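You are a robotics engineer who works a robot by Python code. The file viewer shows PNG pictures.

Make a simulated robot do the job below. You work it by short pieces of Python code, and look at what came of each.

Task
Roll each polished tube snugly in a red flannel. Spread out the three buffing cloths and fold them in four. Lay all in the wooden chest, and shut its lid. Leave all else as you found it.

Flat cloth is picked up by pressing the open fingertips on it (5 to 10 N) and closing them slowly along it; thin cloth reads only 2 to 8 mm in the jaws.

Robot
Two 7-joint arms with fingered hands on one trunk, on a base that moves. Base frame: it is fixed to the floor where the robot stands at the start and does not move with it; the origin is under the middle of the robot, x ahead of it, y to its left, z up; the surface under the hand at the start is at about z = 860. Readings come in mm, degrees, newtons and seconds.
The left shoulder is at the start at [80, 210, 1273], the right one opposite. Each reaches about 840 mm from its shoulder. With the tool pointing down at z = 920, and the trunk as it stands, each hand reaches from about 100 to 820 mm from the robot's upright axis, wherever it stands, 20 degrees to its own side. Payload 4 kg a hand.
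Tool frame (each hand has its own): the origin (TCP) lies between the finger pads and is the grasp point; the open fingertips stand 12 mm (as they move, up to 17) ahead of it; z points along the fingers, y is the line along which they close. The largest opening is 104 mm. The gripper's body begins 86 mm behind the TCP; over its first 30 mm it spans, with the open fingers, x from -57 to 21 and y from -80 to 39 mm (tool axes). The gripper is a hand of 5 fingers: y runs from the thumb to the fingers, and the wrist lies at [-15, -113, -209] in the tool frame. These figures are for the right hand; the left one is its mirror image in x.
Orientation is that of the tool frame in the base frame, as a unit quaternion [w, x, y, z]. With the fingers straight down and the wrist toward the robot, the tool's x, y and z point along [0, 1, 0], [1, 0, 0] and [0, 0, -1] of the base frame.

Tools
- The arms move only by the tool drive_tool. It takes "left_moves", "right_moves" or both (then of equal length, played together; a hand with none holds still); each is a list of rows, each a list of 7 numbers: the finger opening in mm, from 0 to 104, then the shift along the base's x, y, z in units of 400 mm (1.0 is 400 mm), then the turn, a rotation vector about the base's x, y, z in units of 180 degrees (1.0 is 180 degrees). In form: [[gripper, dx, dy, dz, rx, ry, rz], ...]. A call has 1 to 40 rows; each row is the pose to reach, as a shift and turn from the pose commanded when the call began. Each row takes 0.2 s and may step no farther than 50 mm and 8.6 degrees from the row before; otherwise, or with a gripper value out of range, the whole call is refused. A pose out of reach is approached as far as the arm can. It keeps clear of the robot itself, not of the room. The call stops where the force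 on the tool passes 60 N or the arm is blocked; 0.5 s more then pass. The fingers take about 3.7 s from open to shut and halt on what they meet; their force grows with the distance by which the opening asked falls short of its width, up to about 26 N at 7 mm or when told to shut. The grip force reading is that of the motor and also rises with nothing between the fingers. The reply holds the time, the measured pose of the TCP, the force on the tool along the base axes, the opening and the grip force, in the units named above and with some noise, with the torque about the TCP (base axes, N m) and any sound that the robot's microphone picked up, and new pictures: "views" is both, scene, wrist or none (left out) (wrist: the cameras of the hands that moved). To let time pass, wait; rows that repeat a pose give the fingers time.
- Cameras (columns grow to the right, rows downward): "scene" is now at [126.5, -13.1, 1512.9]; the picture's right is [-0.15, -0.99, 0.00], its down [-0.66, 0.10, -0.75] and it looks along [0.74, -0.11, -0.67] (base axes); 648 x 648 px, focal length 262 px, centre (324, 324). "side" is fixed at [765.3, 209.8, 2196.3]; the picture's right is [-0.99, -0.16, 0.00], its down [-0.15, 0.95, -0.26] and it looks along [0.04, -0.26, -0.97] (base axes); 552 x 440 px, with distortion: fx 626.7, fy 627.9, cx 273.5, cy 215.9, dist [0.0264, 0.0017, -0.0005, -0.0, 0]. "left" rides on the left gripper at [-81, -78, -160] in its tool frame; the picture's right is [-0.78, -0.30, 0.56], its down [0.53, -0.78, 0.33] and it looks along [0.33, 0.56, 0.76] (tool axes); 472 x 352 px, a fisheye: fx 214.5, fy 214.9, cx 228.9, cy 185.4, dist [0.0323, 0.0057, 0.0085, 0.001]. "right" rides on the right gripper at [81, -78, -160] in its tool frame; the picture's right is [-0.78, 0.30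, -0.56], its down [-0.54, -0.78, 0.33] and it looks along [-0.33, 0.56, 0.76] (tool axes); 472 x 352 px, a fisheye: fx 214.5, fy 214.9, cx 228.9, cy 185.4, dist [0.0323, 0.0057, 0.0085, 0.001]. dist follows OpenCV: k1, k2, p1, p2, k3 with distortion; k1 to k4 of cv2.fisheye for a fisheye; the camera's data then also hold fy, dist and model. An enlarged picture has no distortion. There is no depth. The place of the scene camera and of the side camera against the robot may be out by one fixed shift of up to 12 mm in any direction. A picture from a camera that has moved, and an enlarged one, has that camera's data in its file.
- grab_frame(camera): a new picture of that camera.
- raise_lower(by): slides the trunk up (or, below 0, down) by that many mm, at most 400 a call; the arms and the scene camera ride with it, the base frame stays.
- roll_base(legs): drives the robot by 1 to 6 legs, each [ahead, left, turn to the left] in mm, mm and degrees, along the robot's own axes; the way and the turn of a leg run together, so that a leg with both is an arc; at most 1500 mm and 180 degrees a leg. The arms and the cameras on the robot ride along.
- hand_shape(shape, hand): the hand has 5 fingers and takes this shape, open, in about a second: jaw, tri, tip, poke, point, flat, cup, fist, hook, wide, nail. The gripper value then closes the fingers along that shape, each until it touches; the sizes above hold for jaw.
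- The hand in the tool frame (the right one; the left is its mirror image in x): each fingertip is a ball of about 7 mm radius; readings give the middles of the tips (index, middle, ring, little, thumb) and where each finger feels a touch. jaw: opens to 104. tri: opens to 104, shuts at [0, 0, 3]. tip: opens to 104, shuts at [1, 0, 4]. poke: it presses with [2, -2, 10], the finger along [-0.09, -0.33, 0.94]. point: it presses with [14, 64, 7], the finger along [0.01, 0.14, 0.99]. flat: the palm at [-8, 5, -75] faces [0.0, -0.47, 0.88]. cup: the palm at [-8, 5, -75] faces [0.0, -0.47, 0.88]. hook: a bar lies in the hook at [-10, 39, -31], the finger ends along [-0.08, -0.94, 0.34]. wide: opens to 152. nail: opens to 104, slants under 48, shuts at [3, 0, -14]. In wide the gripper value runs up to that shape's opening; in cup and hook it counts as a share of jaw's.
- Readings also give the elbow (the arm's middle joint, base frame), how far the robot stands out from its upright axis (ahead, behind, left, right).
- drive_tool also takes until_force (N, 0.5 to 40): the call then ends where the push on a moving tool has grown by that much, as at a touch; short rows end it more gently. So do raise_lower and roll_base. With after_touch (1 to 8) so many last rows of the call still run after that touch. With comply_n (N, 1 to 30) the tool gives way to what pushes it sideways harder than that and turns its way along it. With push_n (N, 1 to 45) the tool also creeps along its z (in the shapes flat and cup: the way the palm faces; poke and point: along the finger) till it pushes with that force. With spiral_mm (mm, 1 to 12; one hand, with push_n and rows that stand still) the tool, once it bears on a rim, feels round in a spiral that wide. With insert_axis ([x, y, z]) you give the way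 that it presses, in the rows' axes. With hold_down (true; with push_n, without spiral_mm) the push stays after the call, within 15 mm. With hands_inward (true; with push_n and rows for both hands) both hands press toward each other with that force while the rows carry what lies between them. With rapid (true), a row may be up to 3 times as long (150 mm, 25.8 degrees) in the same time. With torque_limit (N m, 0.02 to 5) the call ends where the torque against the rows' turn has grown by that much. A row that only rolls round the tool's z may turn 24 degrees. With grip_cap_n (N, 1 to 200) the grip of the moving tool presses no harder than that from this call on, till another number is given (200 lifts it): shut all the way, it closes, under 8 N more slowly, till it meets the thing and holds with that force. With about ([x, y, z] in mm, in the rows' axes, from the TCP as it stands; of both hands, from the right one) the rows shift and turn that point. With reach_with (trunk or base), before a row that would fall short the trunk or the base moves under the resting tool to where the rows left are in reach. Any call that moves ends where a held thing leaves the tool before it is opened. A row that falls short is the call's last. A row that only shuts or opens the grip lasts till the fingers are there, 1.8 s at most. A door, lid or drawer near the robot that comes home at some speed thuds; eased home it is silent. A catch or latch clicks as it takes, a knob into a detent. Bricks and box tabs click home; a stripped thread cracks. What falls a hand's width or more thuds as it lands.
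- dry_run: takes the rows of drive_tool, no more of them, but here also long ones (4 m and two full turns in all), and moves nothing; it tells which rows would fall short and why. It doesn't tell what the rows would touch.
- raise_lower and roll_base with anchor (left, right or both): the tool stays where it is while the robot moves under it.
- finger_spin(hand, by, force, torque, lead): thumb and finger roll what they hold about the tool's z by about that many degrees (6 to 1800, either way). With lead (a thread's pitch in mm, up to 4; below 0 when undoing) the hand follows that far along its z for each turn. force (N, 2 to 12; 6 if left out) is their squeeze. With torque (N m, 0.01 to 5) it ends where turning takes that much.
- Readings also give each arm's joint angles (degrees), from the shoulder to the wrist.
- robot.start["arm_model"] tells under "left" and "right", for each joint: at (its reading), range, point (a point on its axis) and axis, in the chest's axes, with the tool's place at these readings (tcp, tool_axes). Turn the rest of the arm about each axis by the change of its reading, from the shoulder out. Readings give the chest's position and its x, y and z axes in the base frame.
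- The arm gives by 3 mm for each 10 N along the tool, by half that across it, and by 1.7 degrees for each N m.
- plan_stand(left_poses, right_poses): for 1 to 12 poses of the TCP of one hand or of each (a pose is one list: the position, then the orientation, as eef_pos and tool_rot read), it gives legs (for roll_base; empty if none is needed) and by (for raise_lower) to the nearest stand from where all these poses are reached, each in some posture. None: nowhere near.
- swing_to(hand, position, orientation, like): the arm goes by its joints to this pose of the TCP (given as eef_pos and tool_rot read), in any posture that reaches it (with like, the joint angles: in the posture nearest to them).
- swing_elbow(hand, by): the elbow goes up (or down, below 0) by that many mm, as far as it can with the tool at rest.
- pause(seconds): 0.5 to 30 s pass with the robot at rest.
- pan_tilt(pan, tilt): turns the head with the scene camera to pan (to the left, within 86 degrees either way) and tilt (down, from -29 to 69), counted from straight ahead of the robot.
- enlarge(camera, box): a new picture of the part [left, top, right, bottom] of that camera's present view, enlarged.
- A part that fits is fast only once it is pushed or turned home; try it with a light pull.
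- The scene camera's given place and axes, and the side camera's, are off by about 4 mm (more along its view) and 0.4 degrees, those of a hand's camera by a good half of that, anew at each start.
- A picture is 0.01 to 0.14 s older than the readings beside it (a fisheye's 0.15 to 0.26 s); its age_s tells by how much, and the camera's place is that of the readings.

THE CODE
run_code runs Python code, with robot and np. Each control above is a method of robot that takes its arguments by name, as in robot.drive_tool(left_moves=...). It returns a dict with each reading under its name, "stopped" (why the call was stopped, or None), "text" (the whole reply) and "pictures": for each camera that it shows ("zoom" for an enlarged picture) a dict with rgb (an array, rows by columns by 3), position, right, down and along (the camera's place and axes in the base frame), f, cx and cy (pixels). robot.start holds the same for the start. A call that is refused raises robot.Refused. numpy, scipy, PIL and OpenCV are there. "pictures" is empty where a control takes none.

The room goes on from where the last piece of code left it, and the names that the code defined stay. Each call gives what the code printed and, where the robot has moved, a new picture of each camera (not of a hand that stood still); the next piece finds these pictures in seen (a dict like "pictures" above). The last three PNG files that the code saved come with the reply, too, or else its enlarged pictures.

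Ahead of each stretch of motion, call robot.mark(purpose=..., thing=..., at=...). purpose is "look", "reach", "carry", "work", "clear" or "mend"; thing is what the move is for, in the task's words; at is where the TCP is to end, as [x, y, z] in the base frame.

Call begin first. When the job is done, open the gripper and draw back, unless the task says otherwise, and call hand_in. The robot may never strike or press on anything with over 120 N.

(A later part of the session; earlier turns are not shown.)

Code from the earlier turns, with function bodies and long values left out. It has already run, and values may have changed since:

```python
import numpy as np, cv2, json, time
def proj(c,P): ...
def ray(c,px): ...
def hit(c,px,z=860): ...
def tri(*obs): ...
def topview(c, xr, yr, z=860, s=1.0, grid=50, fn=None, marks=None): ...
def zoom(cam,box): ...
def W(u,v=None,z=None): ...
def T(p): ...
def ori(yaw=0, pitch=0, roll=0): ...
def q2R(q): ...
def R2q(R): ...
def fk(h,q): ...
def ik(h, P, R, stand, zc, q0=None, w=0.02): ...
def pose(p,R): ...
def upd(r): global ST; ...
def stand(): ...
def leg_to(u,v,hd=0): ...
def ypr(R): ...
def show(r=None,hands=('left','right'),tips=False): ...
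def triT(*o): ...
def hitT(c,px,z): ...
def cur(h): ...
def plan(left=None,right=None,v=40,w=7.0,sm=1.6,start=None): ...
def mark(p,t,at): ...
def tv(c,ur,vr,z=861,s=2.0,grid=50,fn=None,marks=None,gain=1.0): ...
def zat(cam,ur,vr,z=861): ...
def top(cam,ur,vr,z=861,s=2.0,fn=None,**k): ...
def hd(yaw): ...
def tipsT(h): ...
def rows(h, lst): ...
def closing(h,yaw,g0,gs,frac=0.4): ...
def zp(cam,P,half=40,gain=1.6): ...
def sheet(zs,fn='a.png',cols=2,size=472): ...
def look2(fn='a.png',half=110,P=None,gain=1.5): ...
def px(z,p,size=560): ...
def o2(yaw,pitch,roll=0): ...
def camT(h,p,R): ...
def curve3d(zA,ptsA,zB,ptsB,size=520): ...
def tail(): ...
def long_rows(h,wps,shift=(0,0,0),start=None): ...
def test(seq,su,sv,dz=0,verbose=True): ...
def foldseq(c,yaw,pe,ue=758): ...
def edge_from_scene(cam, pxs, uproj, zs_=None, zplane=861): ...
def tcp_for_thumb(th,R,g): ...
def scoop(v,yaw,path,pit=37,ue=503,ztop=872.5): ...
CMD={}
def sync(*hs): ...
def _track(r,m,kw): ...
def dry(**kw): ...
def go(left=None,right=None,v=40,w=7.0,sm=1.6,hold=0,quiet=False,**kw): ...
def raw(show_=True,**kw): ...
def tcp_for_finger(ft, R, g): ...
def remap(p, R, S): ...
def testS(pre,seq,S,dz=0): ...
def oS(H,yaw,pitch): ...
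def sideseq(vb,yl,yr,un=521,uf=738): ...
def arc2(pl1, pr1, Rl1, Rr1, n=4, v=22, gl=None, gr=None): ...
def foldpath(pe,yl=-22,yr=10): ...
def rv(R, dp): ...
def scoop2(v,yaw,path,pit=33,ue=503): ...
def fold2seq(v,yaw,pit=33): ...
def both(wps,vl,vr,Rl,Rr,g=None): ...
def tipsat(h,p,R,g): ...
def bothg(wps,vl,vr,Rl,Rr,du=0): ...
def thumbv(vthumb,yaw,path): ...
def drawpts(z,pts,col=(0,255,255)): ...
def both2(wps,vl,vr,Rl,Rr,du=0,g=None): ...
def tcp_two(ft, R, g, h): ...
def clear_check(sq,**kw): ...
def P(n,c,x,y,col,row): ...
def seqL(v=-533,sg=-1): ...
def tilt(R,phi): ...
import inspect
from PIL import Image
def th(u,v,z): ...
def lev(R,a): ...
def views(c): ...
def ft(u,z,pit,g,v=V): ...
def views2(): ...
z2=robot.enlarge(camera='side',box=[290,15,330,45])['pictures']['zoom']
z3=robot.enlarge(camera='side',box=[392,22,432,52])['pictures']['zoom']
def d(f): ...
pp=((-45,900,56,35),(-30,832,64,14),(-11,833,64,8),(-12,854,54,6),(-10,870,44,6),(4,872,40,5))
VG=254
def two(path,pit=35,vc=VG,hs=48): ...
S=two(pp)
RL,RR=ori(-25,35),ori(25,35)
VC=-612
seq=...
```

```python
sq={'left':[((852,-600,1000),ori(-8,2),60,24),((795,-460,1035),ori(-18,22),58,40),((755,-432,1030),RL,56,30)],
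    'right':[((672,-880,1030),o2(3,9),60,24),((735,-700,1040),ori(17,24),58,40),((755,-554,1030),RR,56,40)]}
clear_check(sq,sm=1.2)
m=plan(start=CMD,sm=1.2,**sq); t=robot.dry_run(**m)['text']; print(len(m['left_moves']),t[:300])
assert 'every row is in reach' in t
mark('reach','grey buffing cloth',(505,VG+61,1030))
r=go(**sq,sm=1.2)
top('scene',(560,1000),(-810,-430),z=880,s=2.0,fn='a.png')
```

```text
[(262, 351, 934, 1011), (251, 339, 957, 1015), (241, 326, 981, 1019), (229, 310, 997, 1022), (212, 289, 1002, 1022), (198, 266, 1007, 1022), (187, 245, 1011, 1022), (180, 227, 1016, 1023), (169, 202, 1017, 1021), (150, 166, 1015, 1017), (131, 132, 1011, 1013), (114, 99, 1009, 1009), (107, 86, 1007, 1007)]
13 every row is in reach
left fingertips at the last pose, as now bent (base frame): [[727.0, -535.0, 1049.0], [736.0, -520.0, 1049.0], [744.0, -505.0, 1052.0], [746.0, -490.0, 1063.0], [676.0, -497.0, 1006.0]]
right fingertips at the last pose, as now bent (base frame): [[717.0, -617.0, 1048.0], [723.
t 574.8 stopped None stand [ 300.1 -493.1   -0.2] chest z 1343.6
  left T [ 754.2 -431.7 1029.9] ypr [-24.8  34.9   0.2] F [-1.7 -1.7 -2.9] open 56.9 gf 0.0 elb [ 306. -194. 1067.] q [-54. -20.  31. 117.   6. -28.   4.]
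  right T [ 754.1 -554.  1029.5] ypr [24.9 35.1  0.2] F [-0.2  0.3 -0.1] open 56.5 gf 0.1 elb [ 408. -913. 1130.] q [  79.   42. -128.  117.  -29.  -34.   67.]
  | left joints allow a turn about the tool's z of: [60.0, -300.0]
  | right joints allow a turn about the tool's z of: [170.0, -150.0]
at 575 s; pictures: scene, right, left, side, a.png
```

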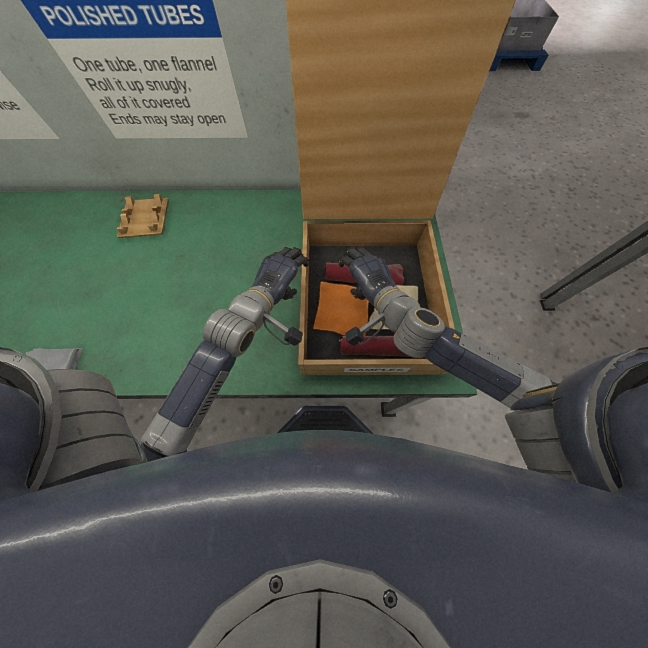

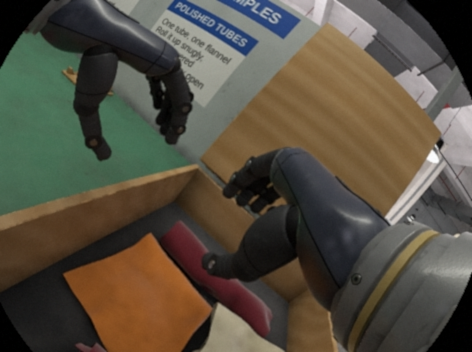

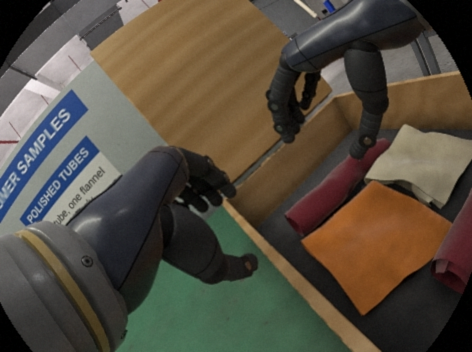

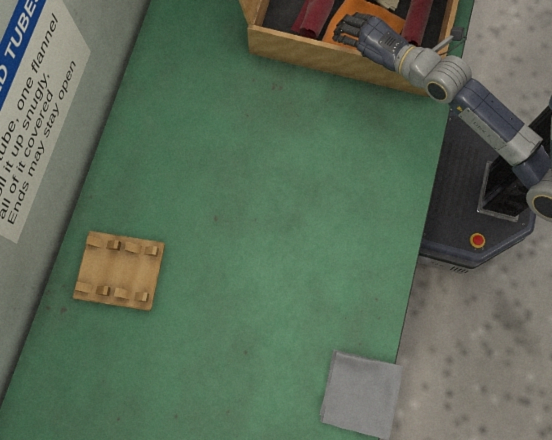

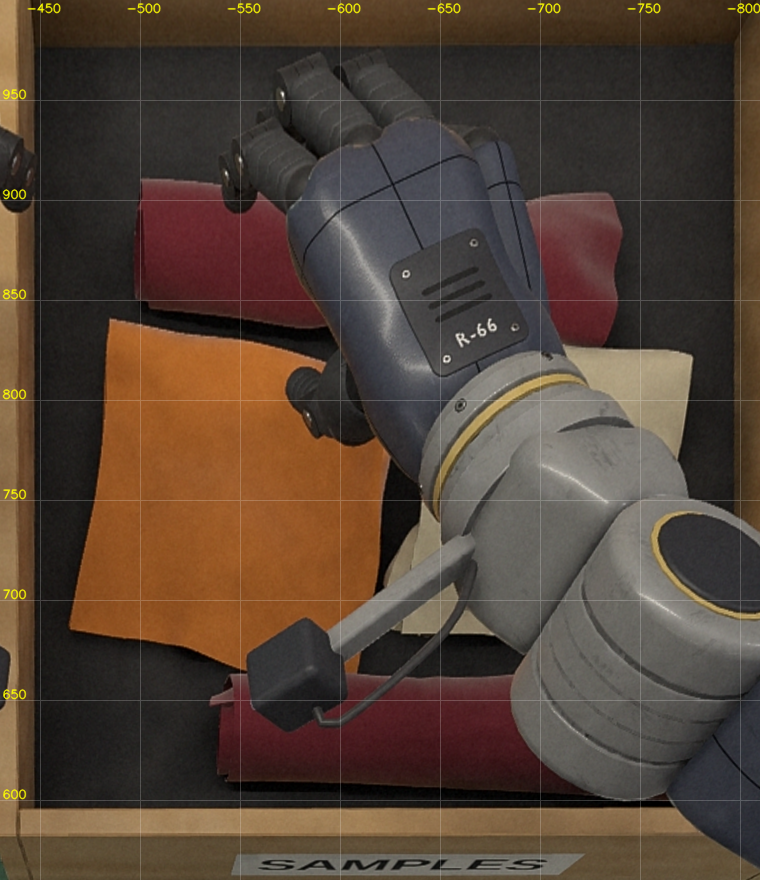

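```python
lg=leg_to(50,VG,0); print(lg)
r=robot.roll_base(legs=[lg]); upd(r); sync(); show(r)
top('scene',(440,680),(140,380),z=862,s=3.0,fn='a.png',gain=1.3)
a=zp('left',np.array([495,VG,858.]),half=110,gain=1.4); b=zp('right',np.array([495,VG,858.]),half=110,gain=1.4)
sheet([a,b],'b.png',2,600)
```

```text
[-251.43104150585935, 746.7065439220368, 0.20000000000000018]
t 579.7 stopped None stand [ 49.  259.9   0.4] chest z 1343.2
  left T [ 503.1  321.  1030.3] ypr [-24.5  35.   -0.1] F [-1.1 -0.5 -1.2] open 56.9 gf 0.0 elb [  54.  557. 1066.] q [-54. -20.  31. 117.   6. -28.   4.]
  right T [ 503.   199.7 1030. ] ypr [25.2 35.1  0.2] F [-0.7  0.  -0.7] open 56.5 gf 0.0 elb [ 160. -162. 1131.] q [  78.   42. -128.  117.  -29.  -35.   67.]
at 580 s; pictures: scene, right, left, side, a.png, b.png
```

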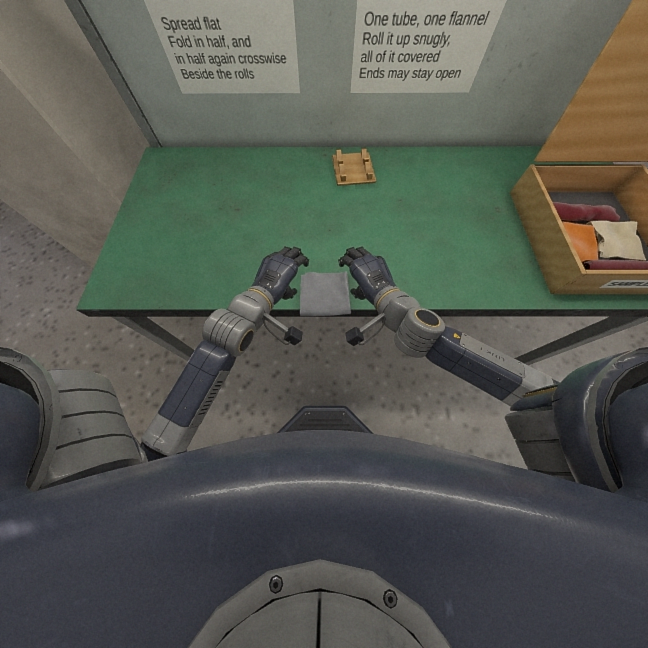

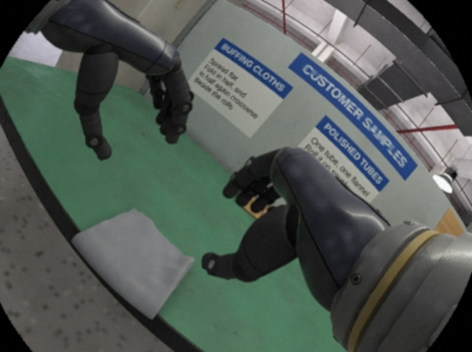

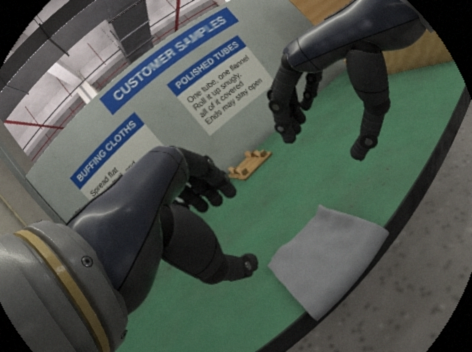

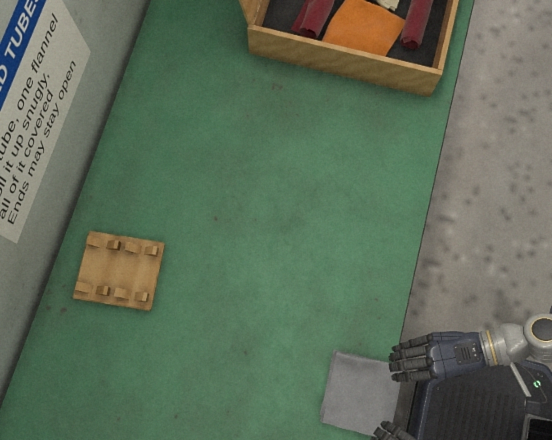

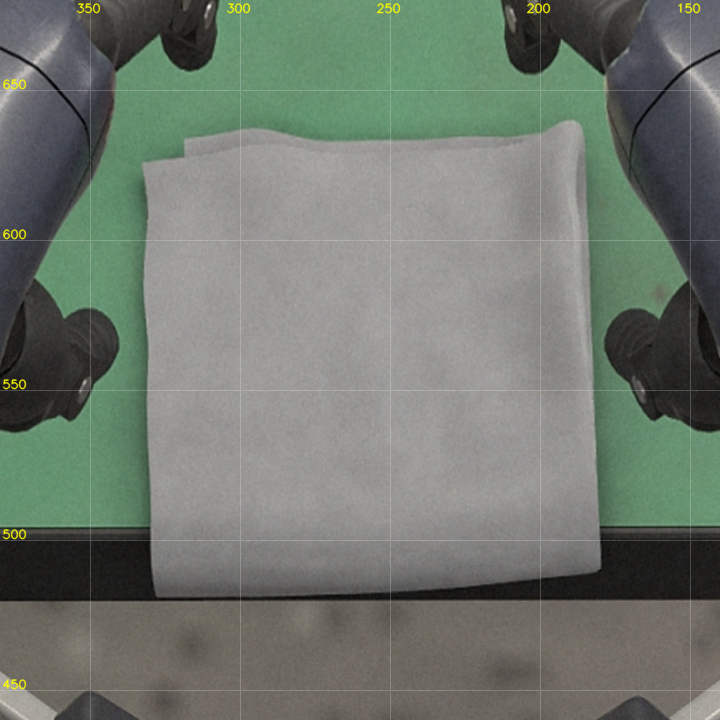

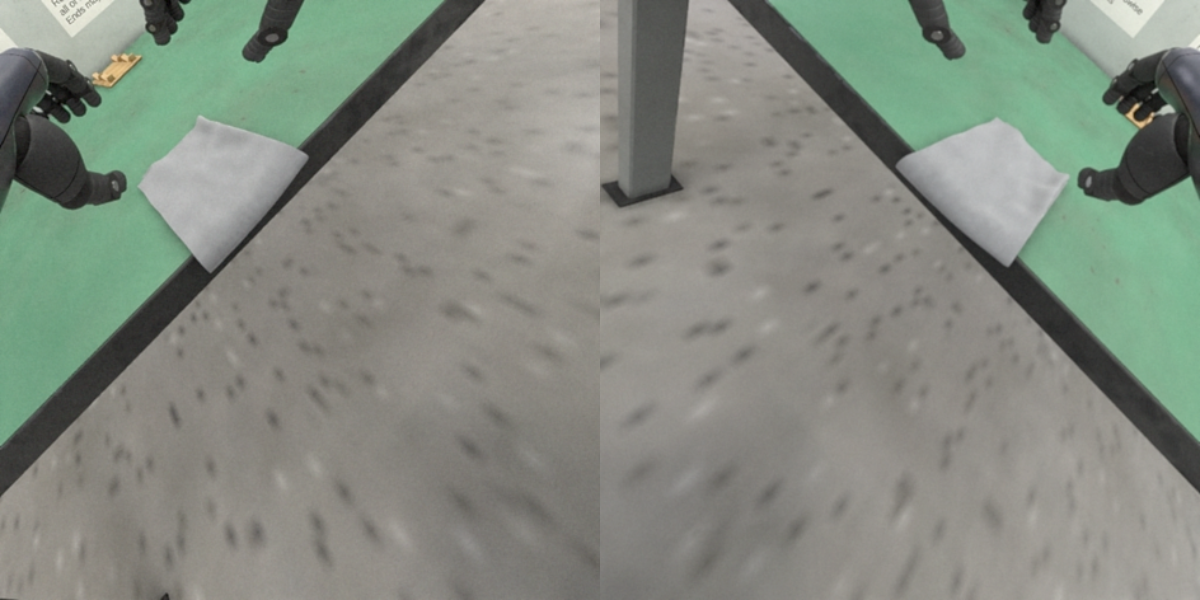

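```python
VG=254
S=two(((-42,905,58,32),(-32,833,64,16),(-11,833,64,8)),pit=35,vc=VG,hs=48)
clear_check(S,sm=1.0)
m=plan(start=CMD,sm=1.0,**S); t=robot.dry_run(**m)['text']; print(len(m['left_moves']),t[:300])
assert 'every row is in reach' in t
mark('reach','grey buffing cloth',(520,VG+35,858))
r=go(**S,sm=1.0)
print(tipsT('left')[[0,1,4]],tipsT('right')[[0,1,4]])
a=zp('left',np.array([495,VG+30,855.]),half=70,gain=1.4); b=zp('right',np.array([495,VG-30,855.]),half=70,gain=1.4)
sheet([a,b],'b.png',2,600)
```

```text
[(99, 77, 993, 993), (85, 63, 964, 964), (71, 50, 935, 935), (59, 37, 908, 908), (56, 34, 890, 890), (56, 32, 875, 875), (55, 32, 859, 859), (55, 30, 844, 844), (55, 30, 833, 833), (55, 30, 833, 833), (55, 30, 833, 833), (55, 30, 833, 833)]
12 every row is in reach
left fingertips at the last pose, as now bent (base frame): [[572.0, 209.0, 875.0], [581.0, 223.0, 875.0], [588.0, 237.0, 878.0], [591.0, 253.0, 890.0], [524.0, 245.0, 834.0]]
right fingertips at the last pose, as now bent (base frame): [[568.0, 176.0, 874.0], [574.0, 160.0, 87
t 582.6 stopped None stand [ 49.  259.9   0.3] chest z 1343.0
  left T [519.3 288.1 858.2] ypr [-25.1  35.   -0. ] F [-2.9 -0.9 -2.1] open 63.4 gf 0.0 elb [  69.  511. 1052.] q [-38. -11.  13.  80. -18.   3.  20.]
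  right T [520.1 219.5 857.9] ypr [25.2 35.1  0.2] F [-0.9  0.4 -1.4] open 64.0 gf 0.0 elb [ 142.  -89. 1076.] q [  80.   25. -132.   80.  -88.  -20.  116.]
  | left joints allow a turn about the tool's z of: [0.0, 0.0]
  | right joints allow a turn about the tool's z of: [160.0, -100.0]
[[546.3 267.8 877.3]
 [554.7 283.7 876.8]
 [490.6 300.4 832.5]] [[547.3 238.3 876.5]
 [555.9 223.5 876.9]
 [491.9 206.2 833.2]]
at 583 s; pictures: scene, right, left, side, b.png
```

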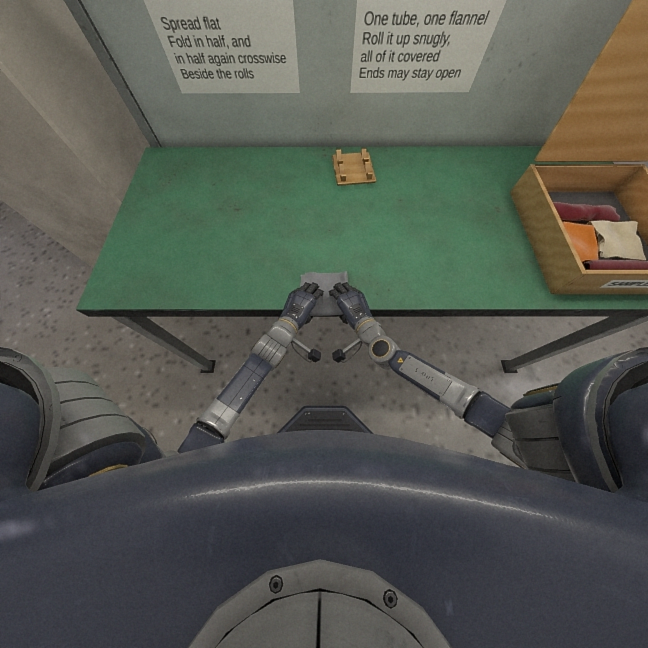

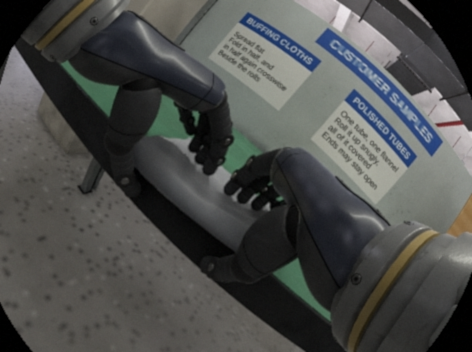

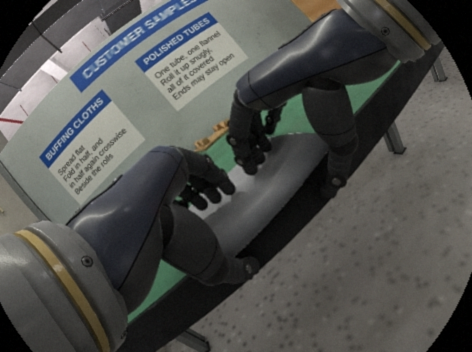

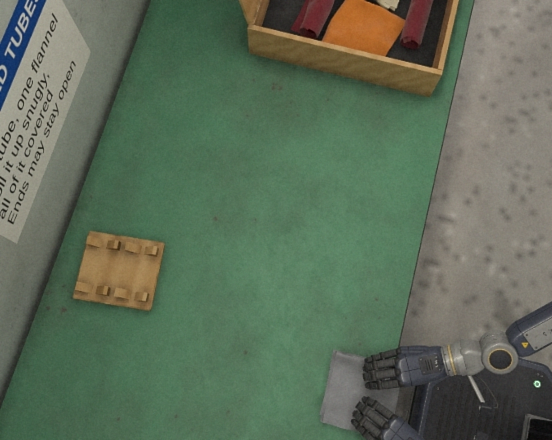

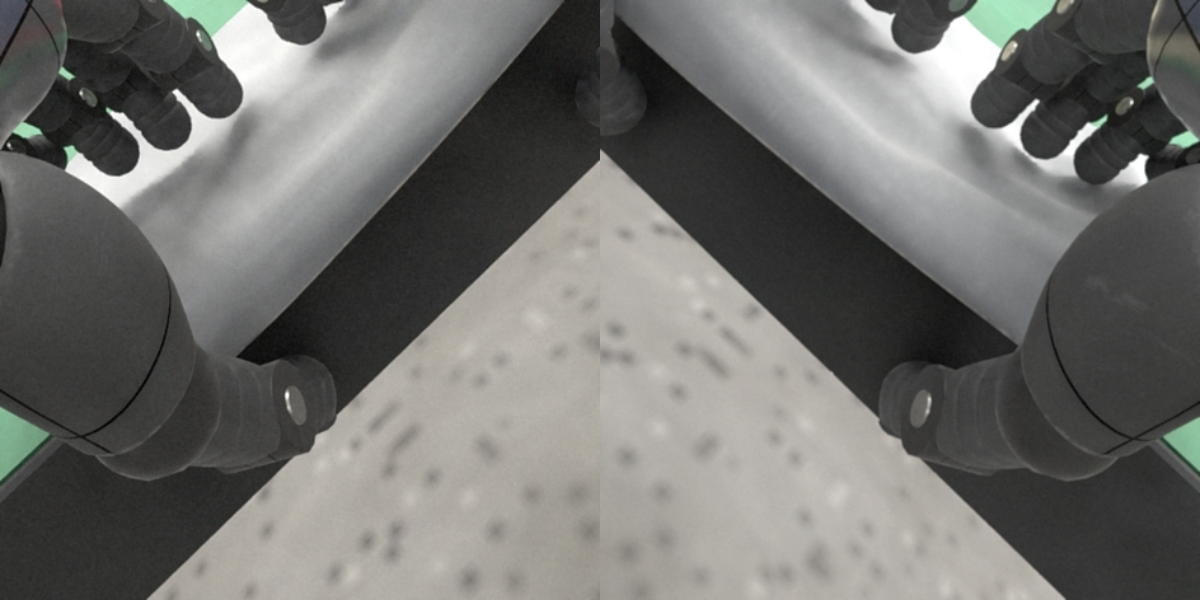

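```python
S=two(((-10,854,54,6),(-9,870,44,6),(4,872,40,5)),pit=35,vc=VG,hs=48)
S['left'].append(((514,VG+45,879),RL,0,4)); S['right'].append(((514,VG-45,879),RR,0,4))
clear_check(S,sm=0.6)
m=plan(start=CMD,sm=0.6,**S); t=robot.dry_run(**m)['text']; print(np.round(m['left_moves'],1)[:,0],t[:100])
assert 'every row is in reach' in t
r=go(**S,sm=0.6,hold=3,grip_cap_n=18)
print(tipsT('left')[[0,1,4]],tipsT('right')[[0,1,4]])
a=zp('left',np.array([505,VG+25,875.]),half=70,gain=1.4); b=zp('right',np.array([505,VG-25,875.]),half=70,gain=1.4)
sheet([a,b],'b.png',2,600)
```

```text
[(55, 32, 838, 838), (57, 34, 845, 845), (58, 36, 851, 851), (59, 40, 858, 858), (61, 42, 865, 865), (62, 44, 870, 870), (62, 46, 871, 871), (63, 48, 872, 872), (65, 52, 872, 872), (67, 56, 872, 872), (68, 58, 872, 872), (70, 62, 872, 872), (72, 66, 872, 872), (74, 70, 872, 872), (75, 72, 872, 872)]
[60.8 57.5 54.3 50.  45.6 42.9 41.2 38.1 32.2 26.2 20.3 14.3  8.3  2.4  0. ] every row is in reach
left fingertips at the last pose, as now bent (base frame): [[569.0, 218.0, 89
t 586.7 stopped None stand [ 49.  260.    0.3] chest z 1342.9
  left T [513.7 298.3 879.1] ypr [-25.1  34.9  -0.1] F [-1.9 -3.  -1.1] open 0.0 gf 18.1 elb [  63.  529. 1057.] q [-46. -14.  20.  86. -15.  -1.  20.]
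  right T [514.  209.2 879.2] ypr [25.2 35.1  0.2] F [-0.1  1.4 -0.2] open 0.0 gf 17.6 elb [ 131. -102. 1083.] q [  85.   27. -135.   86.  -80.  -19.  107.]
  | left_mean force: [-2.08, -1.45, -0.71]
  | right_mean force: [0.17, 1.11, 0.03]
  | left joints allow a turn about the tool's z of: [0.0, 0.0]
  | right joints allow a turn about the tool's z of: [170.0, -100.0]
[[519.6 290.9 878.1]
 [524.2 305.6 877.9]
 [509.7 300.9 870.8]] [[518.6 218.7 879.3]
 [526.8 202.6 877.5]
 [509.  207.4 871.5]]
at 587 s; pictures: scene, right, left, side, b.png
```

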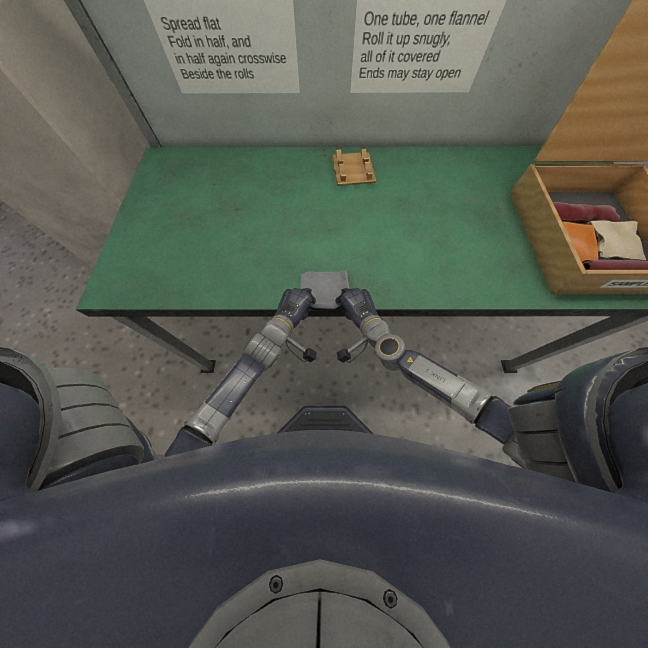

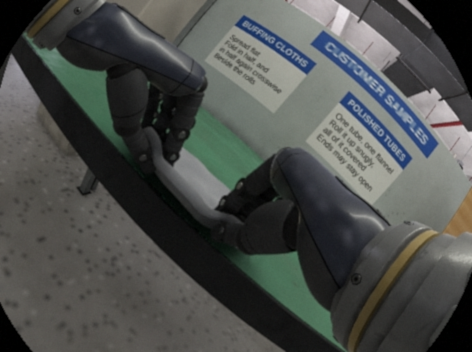

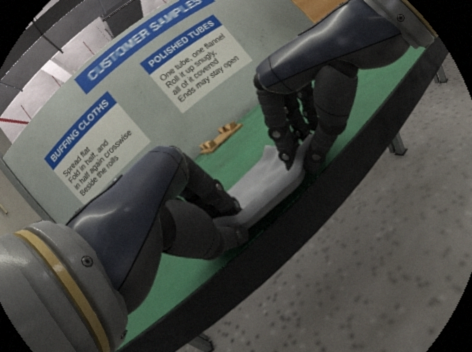

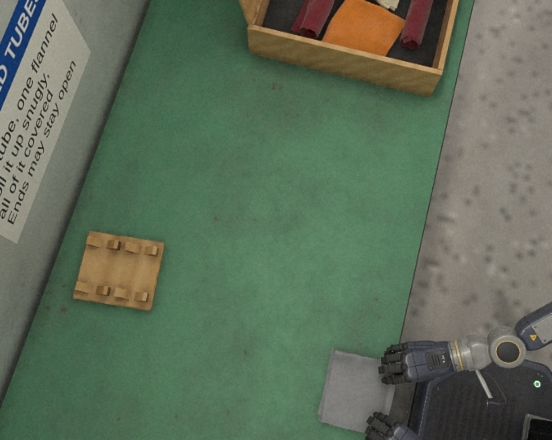

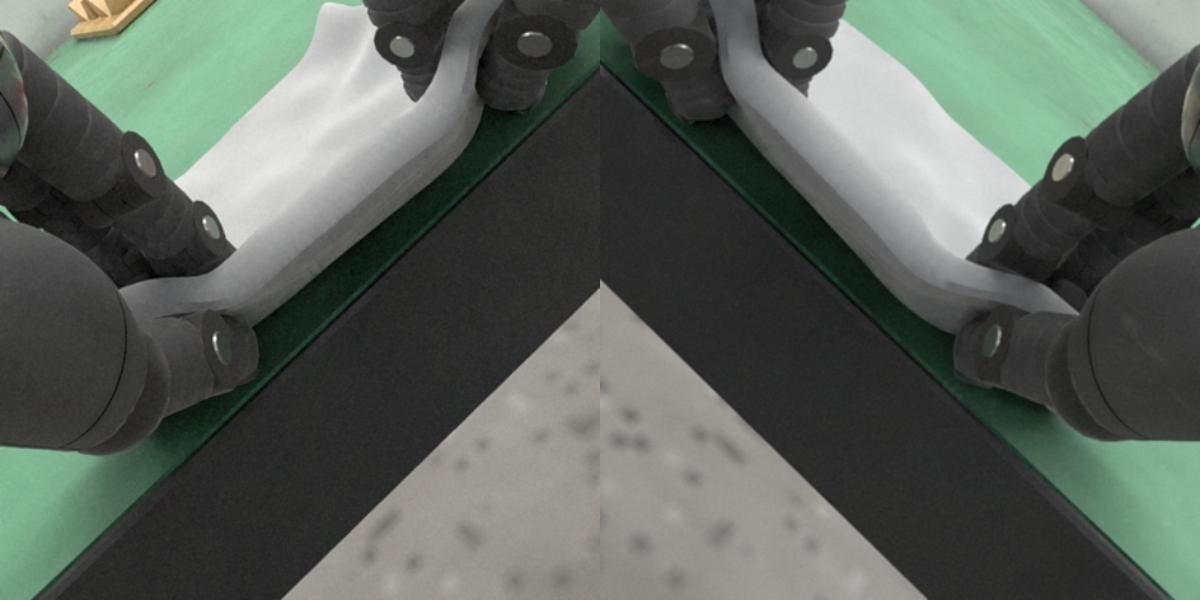

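```python
def pair(u,vc,z,pit,g,sp,hs=45,roll=0,yaw=25):
    return (((u,vc+hs,z),lev(ori(-yaw,pit),-roll),g,sp),((u,vc-hs,z),lev(ori(yaw,pit),roll),g,sp))
def pairs(L): 
    P=[pair(*a[:6],**(a[6] if len(a)>6 else {})) for a in L]
    return {'left':[p[0] for p in P],'right':[p[1] for p in P]}
S=pairs([(518,VG,905,35,0,9),(560,VG,985,32,0,18),(592,VG,1060,28,0,24),(600,VG,1140,25,0,24)])
clear_check(S,sm=1.0)
m=plan(start=CMD,sm=1.0,**S); t=robot.dry_run(**m)['text']; print(len(m['left_moves']),t[:200])
assert 'every row is in reach' in t
mark('carry','grey buffing cloth',(684,-567,897))
r=go(**S,sm=1.0)
a=zp('left',np.array([610,VG,1070.]),half=110,gain=1.4); b=zp('right',np.array([610,VG,1070.]),half=110,gain=1.4); c=zp('scene',np.array([610,VG,1080.]),half=60,gain=1.4); e=zp('side',np.array([610,VG,1090.]),half=70,gain=1.4)
sheet([a,b,c,e],'b.png',2,500)
```

```text
[(75, 72, 876, 876), (75, 72, 885, 885), (75, 72, 894, 894), (74, 72, 906, 906), (74, 72, 922, 922), (73, 72, 937, 937), (72, 72, 953, 953), (71, 72, 969, 969), (70, 72, 987, 987), (68, 72, 1008, 1008), (67, 72, 1030, 1030), (65, 72, 1052, 1052), (64, 72, 1075, 1075), (62, 72, 1099, 1099), (61, 72, 1122, 1122), (60, 72, 1134, 1134)]
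16 every row is in reach
left fingertips at the last pose, as now bent (base frame): [[632.0, 222.0, 1138.0], [640.0, 237.0, 1138.0], [643.0, 254.0, 1139.0], [648.0, 269.0, 1152.0], [623.0, 233.0, 1133.0
t 590.7 stopped None stand [ 49.  260.    0.3] chest z 1342.6
  left T [ 599.9  297.8 1140. ] ypr [-25.1  25.1  -0.1] F [-1.7 -2.1 -1.1] open 0.0 gf 17.5 elb [ 206.  303. 1103.] q [-60.  39.  60. 110.  -1. -74. -37.]
  right T [ 600.2  208.7 1140. ] ypr [25.1 25.2 -0.1] F [-0.7  0.2 -0.9] open 0.0 gf 17.9 elb [ 334. -169. 1297.] q [ 44.  81. -97. 110.  24. -47.  67.]
  | left joints allow a turn about the tool's z of: [200.0, -210.0]
  | right joints allow a turn about the tool's z of: [130.0, -30.0]
at 591 s; pictures: scene, right, left, side, b.png
```

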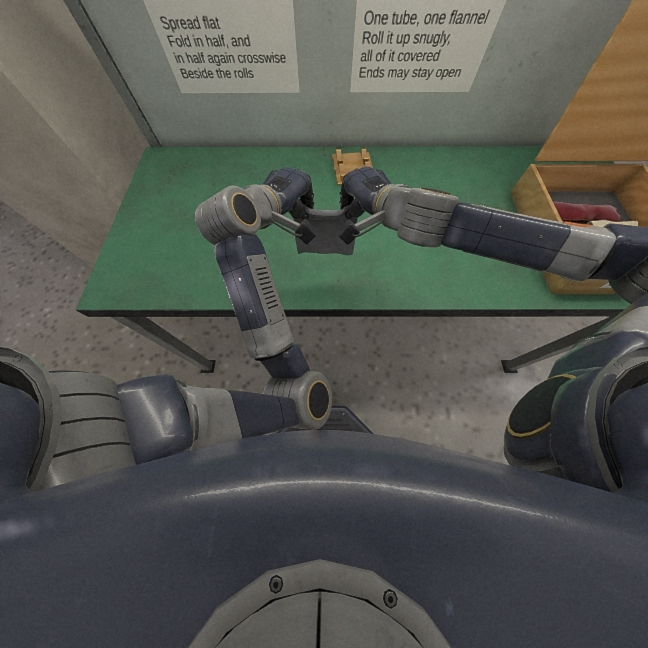

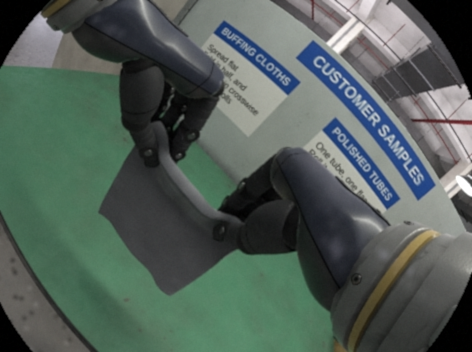

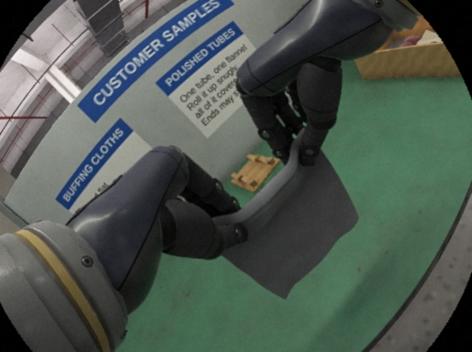

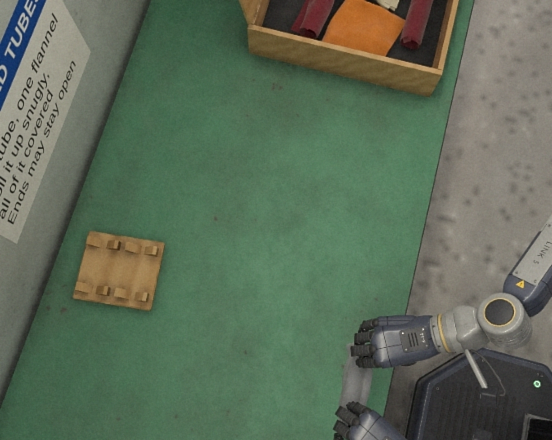

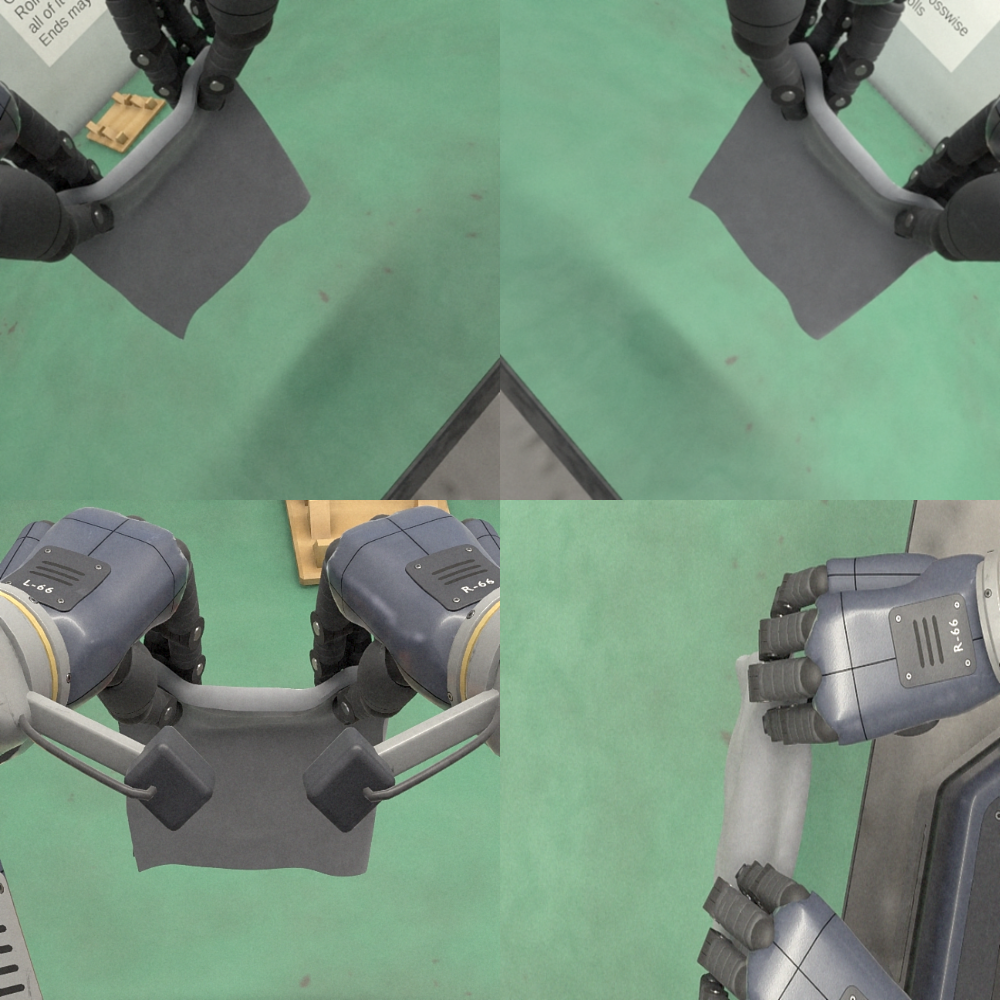

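```python
cl=robot.grab_frame(camera='left')['pictures']['left']; cr=robot.grab_frame(camera='right')['pictures']['right']
print(triT((cl,(285,298)),(cr,(99,212))), triT((cl,(358,219)),(cr,(168,295))))
VC=-612
lg=leg_to(220,VC+6.5,0); print(lg)
r=robot.roll_base(legs=[lg]); upd(r); sync(); show(r)
top('scene',(560,1000),(-810,-430),z=880,s=2.0,fn='a.png')
```

```text
(array([ 589.4,  324.2, 1012.4]), array([0.3, 0.3])) (array([ 587.8,  187.1, 1009. ]), array([0.7, 0.7]))
[168.77359132014433, -865.9888107850509, -0.2999999999999998]
t 596.5 stopped None stand [ 225.8 -606.8   -0.1] chest z 1342.7
  left T [ 771.1 -569.5 1140.3] ypr [-25.2  25.    0.2] F [-1.3 -2.5 -1.4] open 0.0 gf 17.9 elb [ 377. -564. 1103.] q [-60.  39.  60. 110.  -2. -74. -37.]
  right T [ 770.7 -658.9 1140.3] ypr [24.9 25.2 -0.2] F [-0.7  0.1 -1. ] open 0.0 gf 18.1 elb [  504. -1037.  1297.] q [ 44.  81. -97. 110.  24. -47.  67.]
at 597 s; pictures: scene, right, left, side, a.png
```

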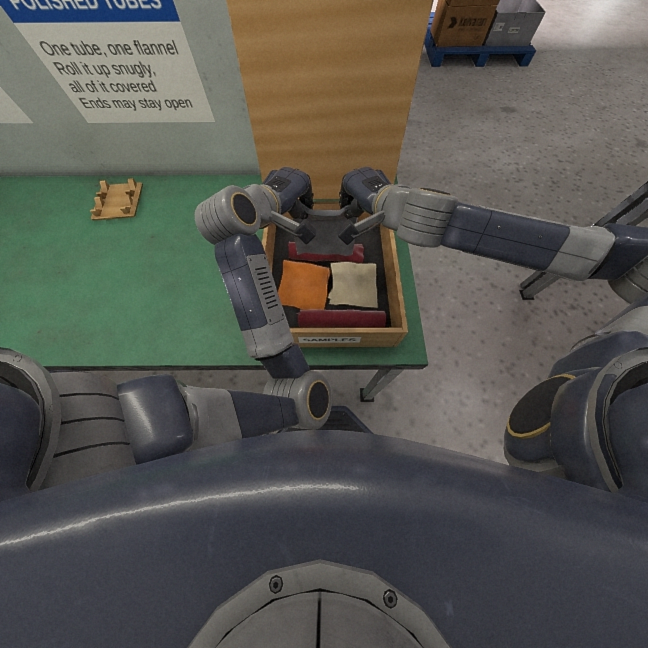

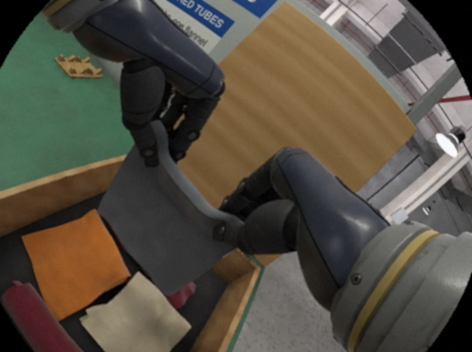

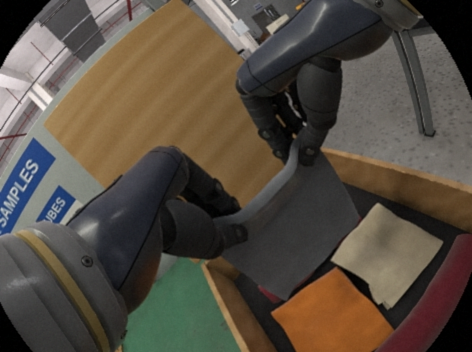

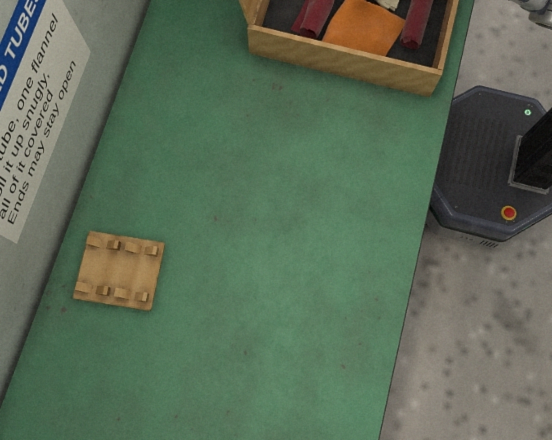

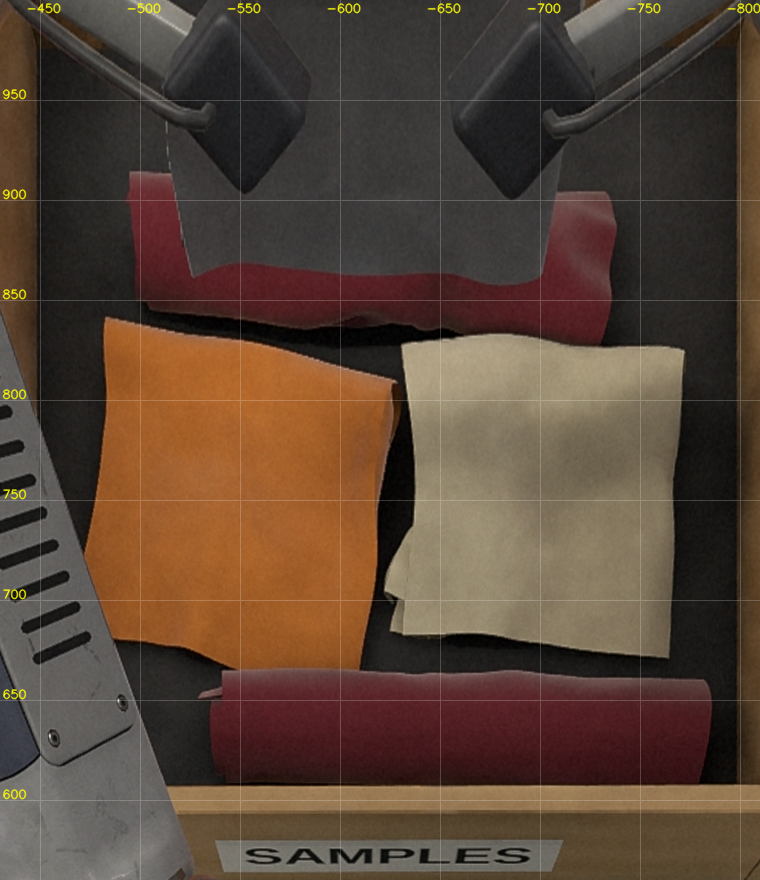

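```python
VC=-613
L1=[(835,VC,1105,25,0,24),(866,VC,1058,25,0,16),(862,VC,1041,25,0,10),(826,VC,1016,24,0,12,{'roll':1}),(790,VC,984,22,0,12,{'roll':2})]
L2=[(745,VC,940,19,0,12,{'roll':3}),(714,VC,906,16,0,10,{'roll':5}),(697,VC,896,15,0,6,{'roll':5})]
S=pairs(L1+L2)
clear_check(S,sm=0.8)
m=plan(start=CMD,sm=0.8,**S); t=robot.dry_run(**m)['text']; print(len(m['left_moves']),t[:200])
assert 'every row is in reach' in t
r=go(**pairs(L1),sm=0.8)
a=zp('left',np.array([820,VC,925.]),half=100,gain=1.5); b=zp('right',np.array([820,VC,925.]),half=100,gain=1.5); c=zp('scene',np.array([820,VC,925.]),half=60,gain=1.5); e=zp('side',np.array([820,-540,925.]),half=45,gain=1.6)
sheet([a,b,c,e],'b.png',2,550)
```

```text
[(59, 72, 1127, 1127), (60, 72, 1116, 1116), (60, 72, 1104, 1104), (60, 72, 1092, 1092), (60, 72, 1078, 1078), (60, 72, 1065, 1065), (60, 72, 1052, 1052), (60, 72, 1042, 1042), (60, 72, 1033, 1033), (61, 72, 1026, 1026), (62, 72, 1020, 1020), (62, 72, 1013, 1013), (63, 72, 1005, 1005), (63, 72, 997, 997), (63, 72, 989, 989), (63, 72, 982, 982), (63, 72, 973, 973), (63, 72, 965, 965), (63, 72, 957, 957), (63, 72, 948, 948), (63, 72, 940, 940), (63, 72, 932, 932), (64, 72, 925, 925), (65, 72, 918, 918), (66, 72, 910, 910), (67, 72, 903, 903), (67, 72, 899, 899), (66, 72, 896, 896), (66, 72, 893, 893), (65, 72, 891, 891)]
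30 every row is in reach
left fingertips at the last pose, as now bent (base frame): [[633.0, -651.0, 894.0], [641.0, -636.0, 892.0], [644.0, -618.0, 893.0], [651.0, -604.0, 905.0], [623.0, -639.0, 890.0
t 601.2 stopped None stand [ 225.9 -606.9   -0.1] chest z 1342.6
  left T [ 790.7 -568.9  984.2] ypr [-25.2  23.   -1.7] F [-0.4 -2.6 -2.2] open 0.0 gf 18.4 elb [ 337. -510. 1065.] q [-64.  24.  68.  91.  15. -50. -41.]
  right T [ 790.5 -658.1  983.5] ypr [24.8 23.2  1.9] F [-1.6  1.  -0.3] open 0.0 gf 17.7 elb [  472. -1007.  1182.] q [  44.   57. -105.   91.    3.  -33.   65.]
  | left joints allow a turn about the tool's z of: [170.0, -200.0]
  | right joints allow a turn about the tool's z of: [170.0, -320.0]
at 601 s; pictures: scene, right, left, side, b.png
```

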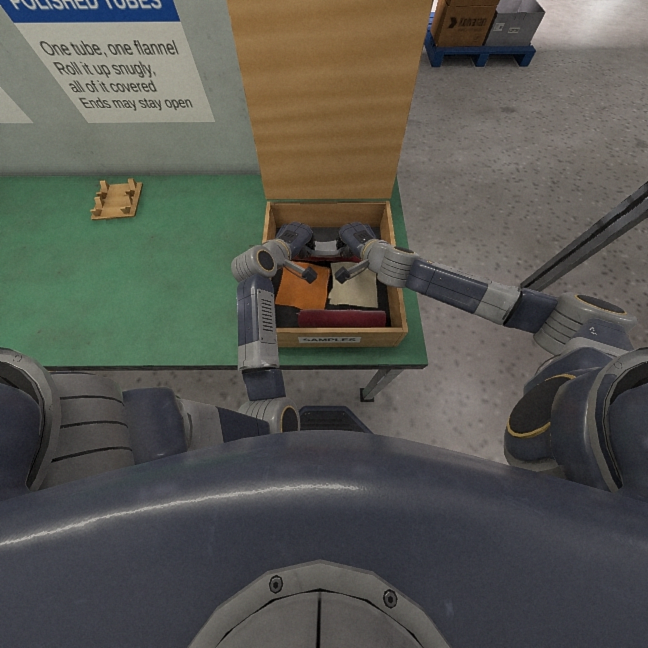

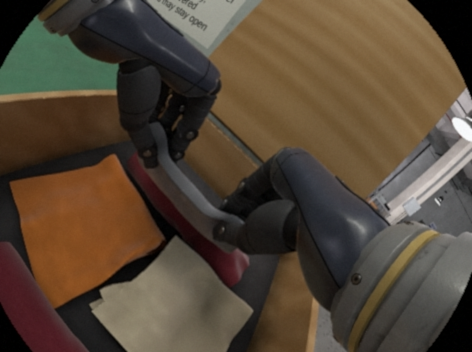

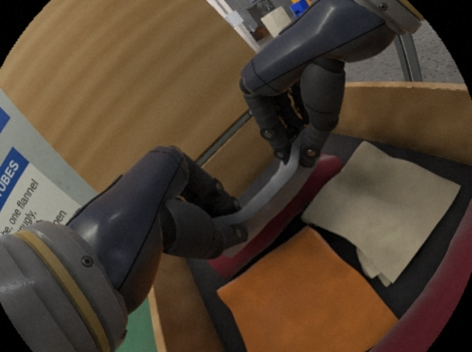

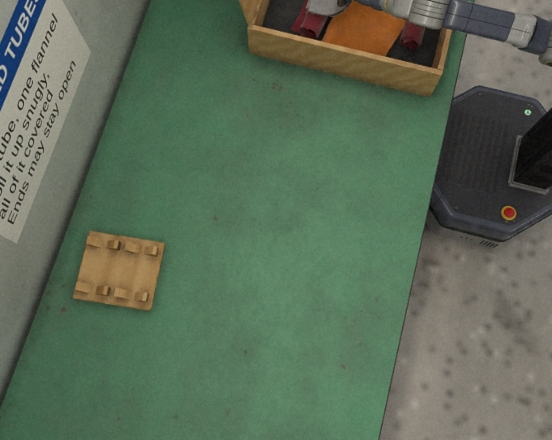

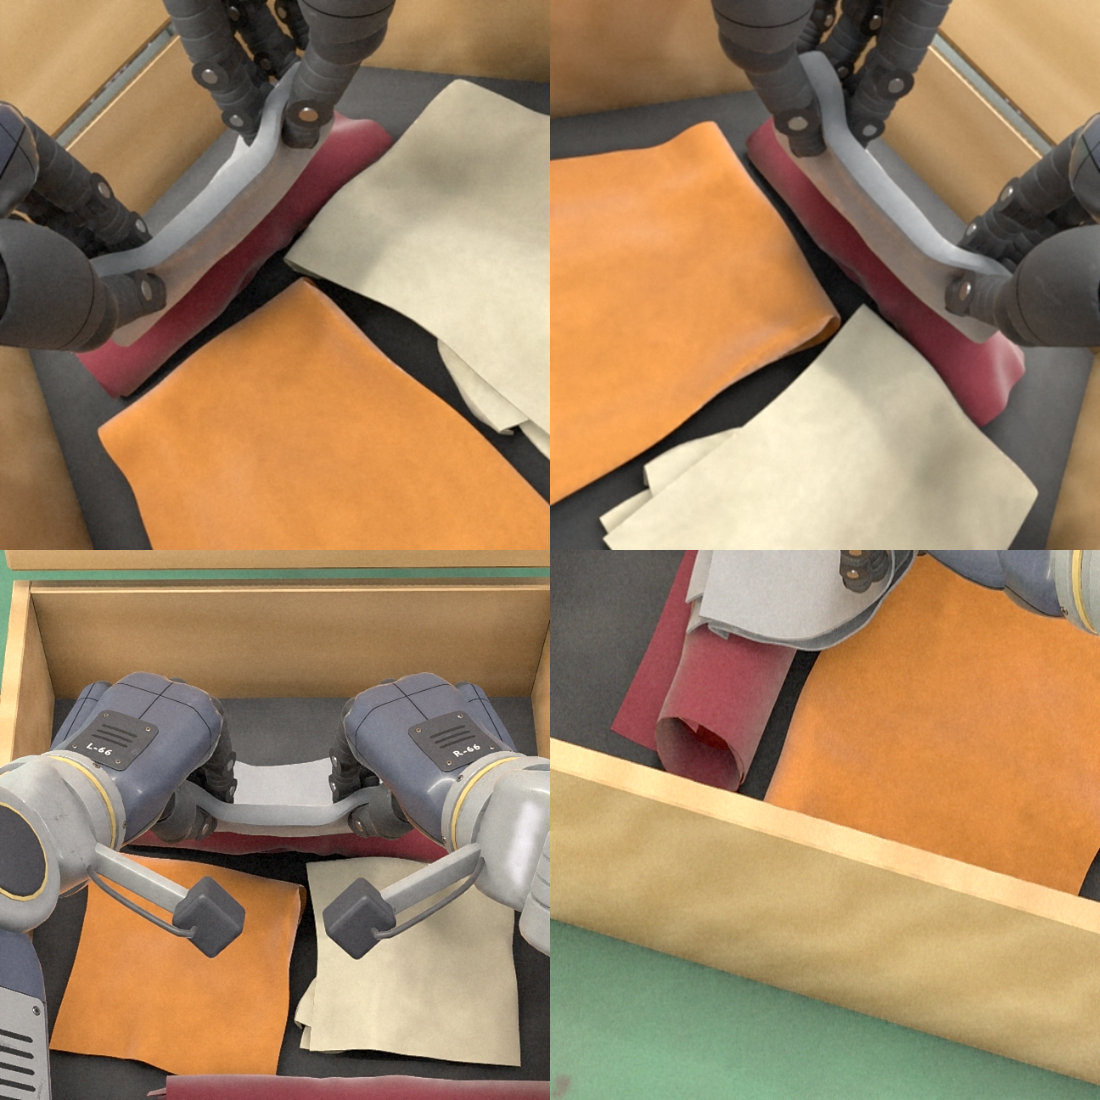

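```python
r=go(**pairs(L2),sm=0.8)
print(tipsT('left')[[0,1,4]],tipsT('right')[[0,1,4]])
a=zp('left',np.array([750,VC,890.]),half=110,gain=1.5); b=zp('right',np.array([750,VC,890.]),half=110,gain=1.5); c=zp('scene',np.array([760,VC,890.]),half=60,gain=1.5); e=zp('side',np.array([790,-540,890.]),half=55,gain=1.6)
sheet([a,b,c,e],'b.png',2,550)
```

```text
t 604.6 stopped None stand [ 225.9 -606.9   -0.1] chest z 1342.5
  left T [ 697.4 -568.5  896.5] ypr [-25.   17.5  -4.6] F [ 0.1 -1.7 -1.3] open 0.0 gf 18.3 elb [ 283. -337. 1049.] q [-88. -10.  62.  93.  13. -34.   1.]
  right T [ 696.9 -657.7  896.9] ypr [24.9 17.5  4.5] F [-0.8  2.1  1. ] open 0.0 gf 17.9 elb [  406. -1008.  1133.] q [  57.   44. -119.   94.  -10.  -32.   68.]
  | left joints allow a turn about the tool's z of: [20.0, -210.0]
  | right joints allow a turn about the tool's z of: [170.0, -320.0]
[[ 701.2 -576.7  894. ]
 [ 707.2 -561.1  892.6]
 [ 690.2 -565.7  890.3]] [[ 702.8 -649.1  895. ]
 [ 708.7 -664.4  891.8]
 [ 691.8 -660.   890.8]]
at 605 s; pictures: scene, right, left, side, b.png
```

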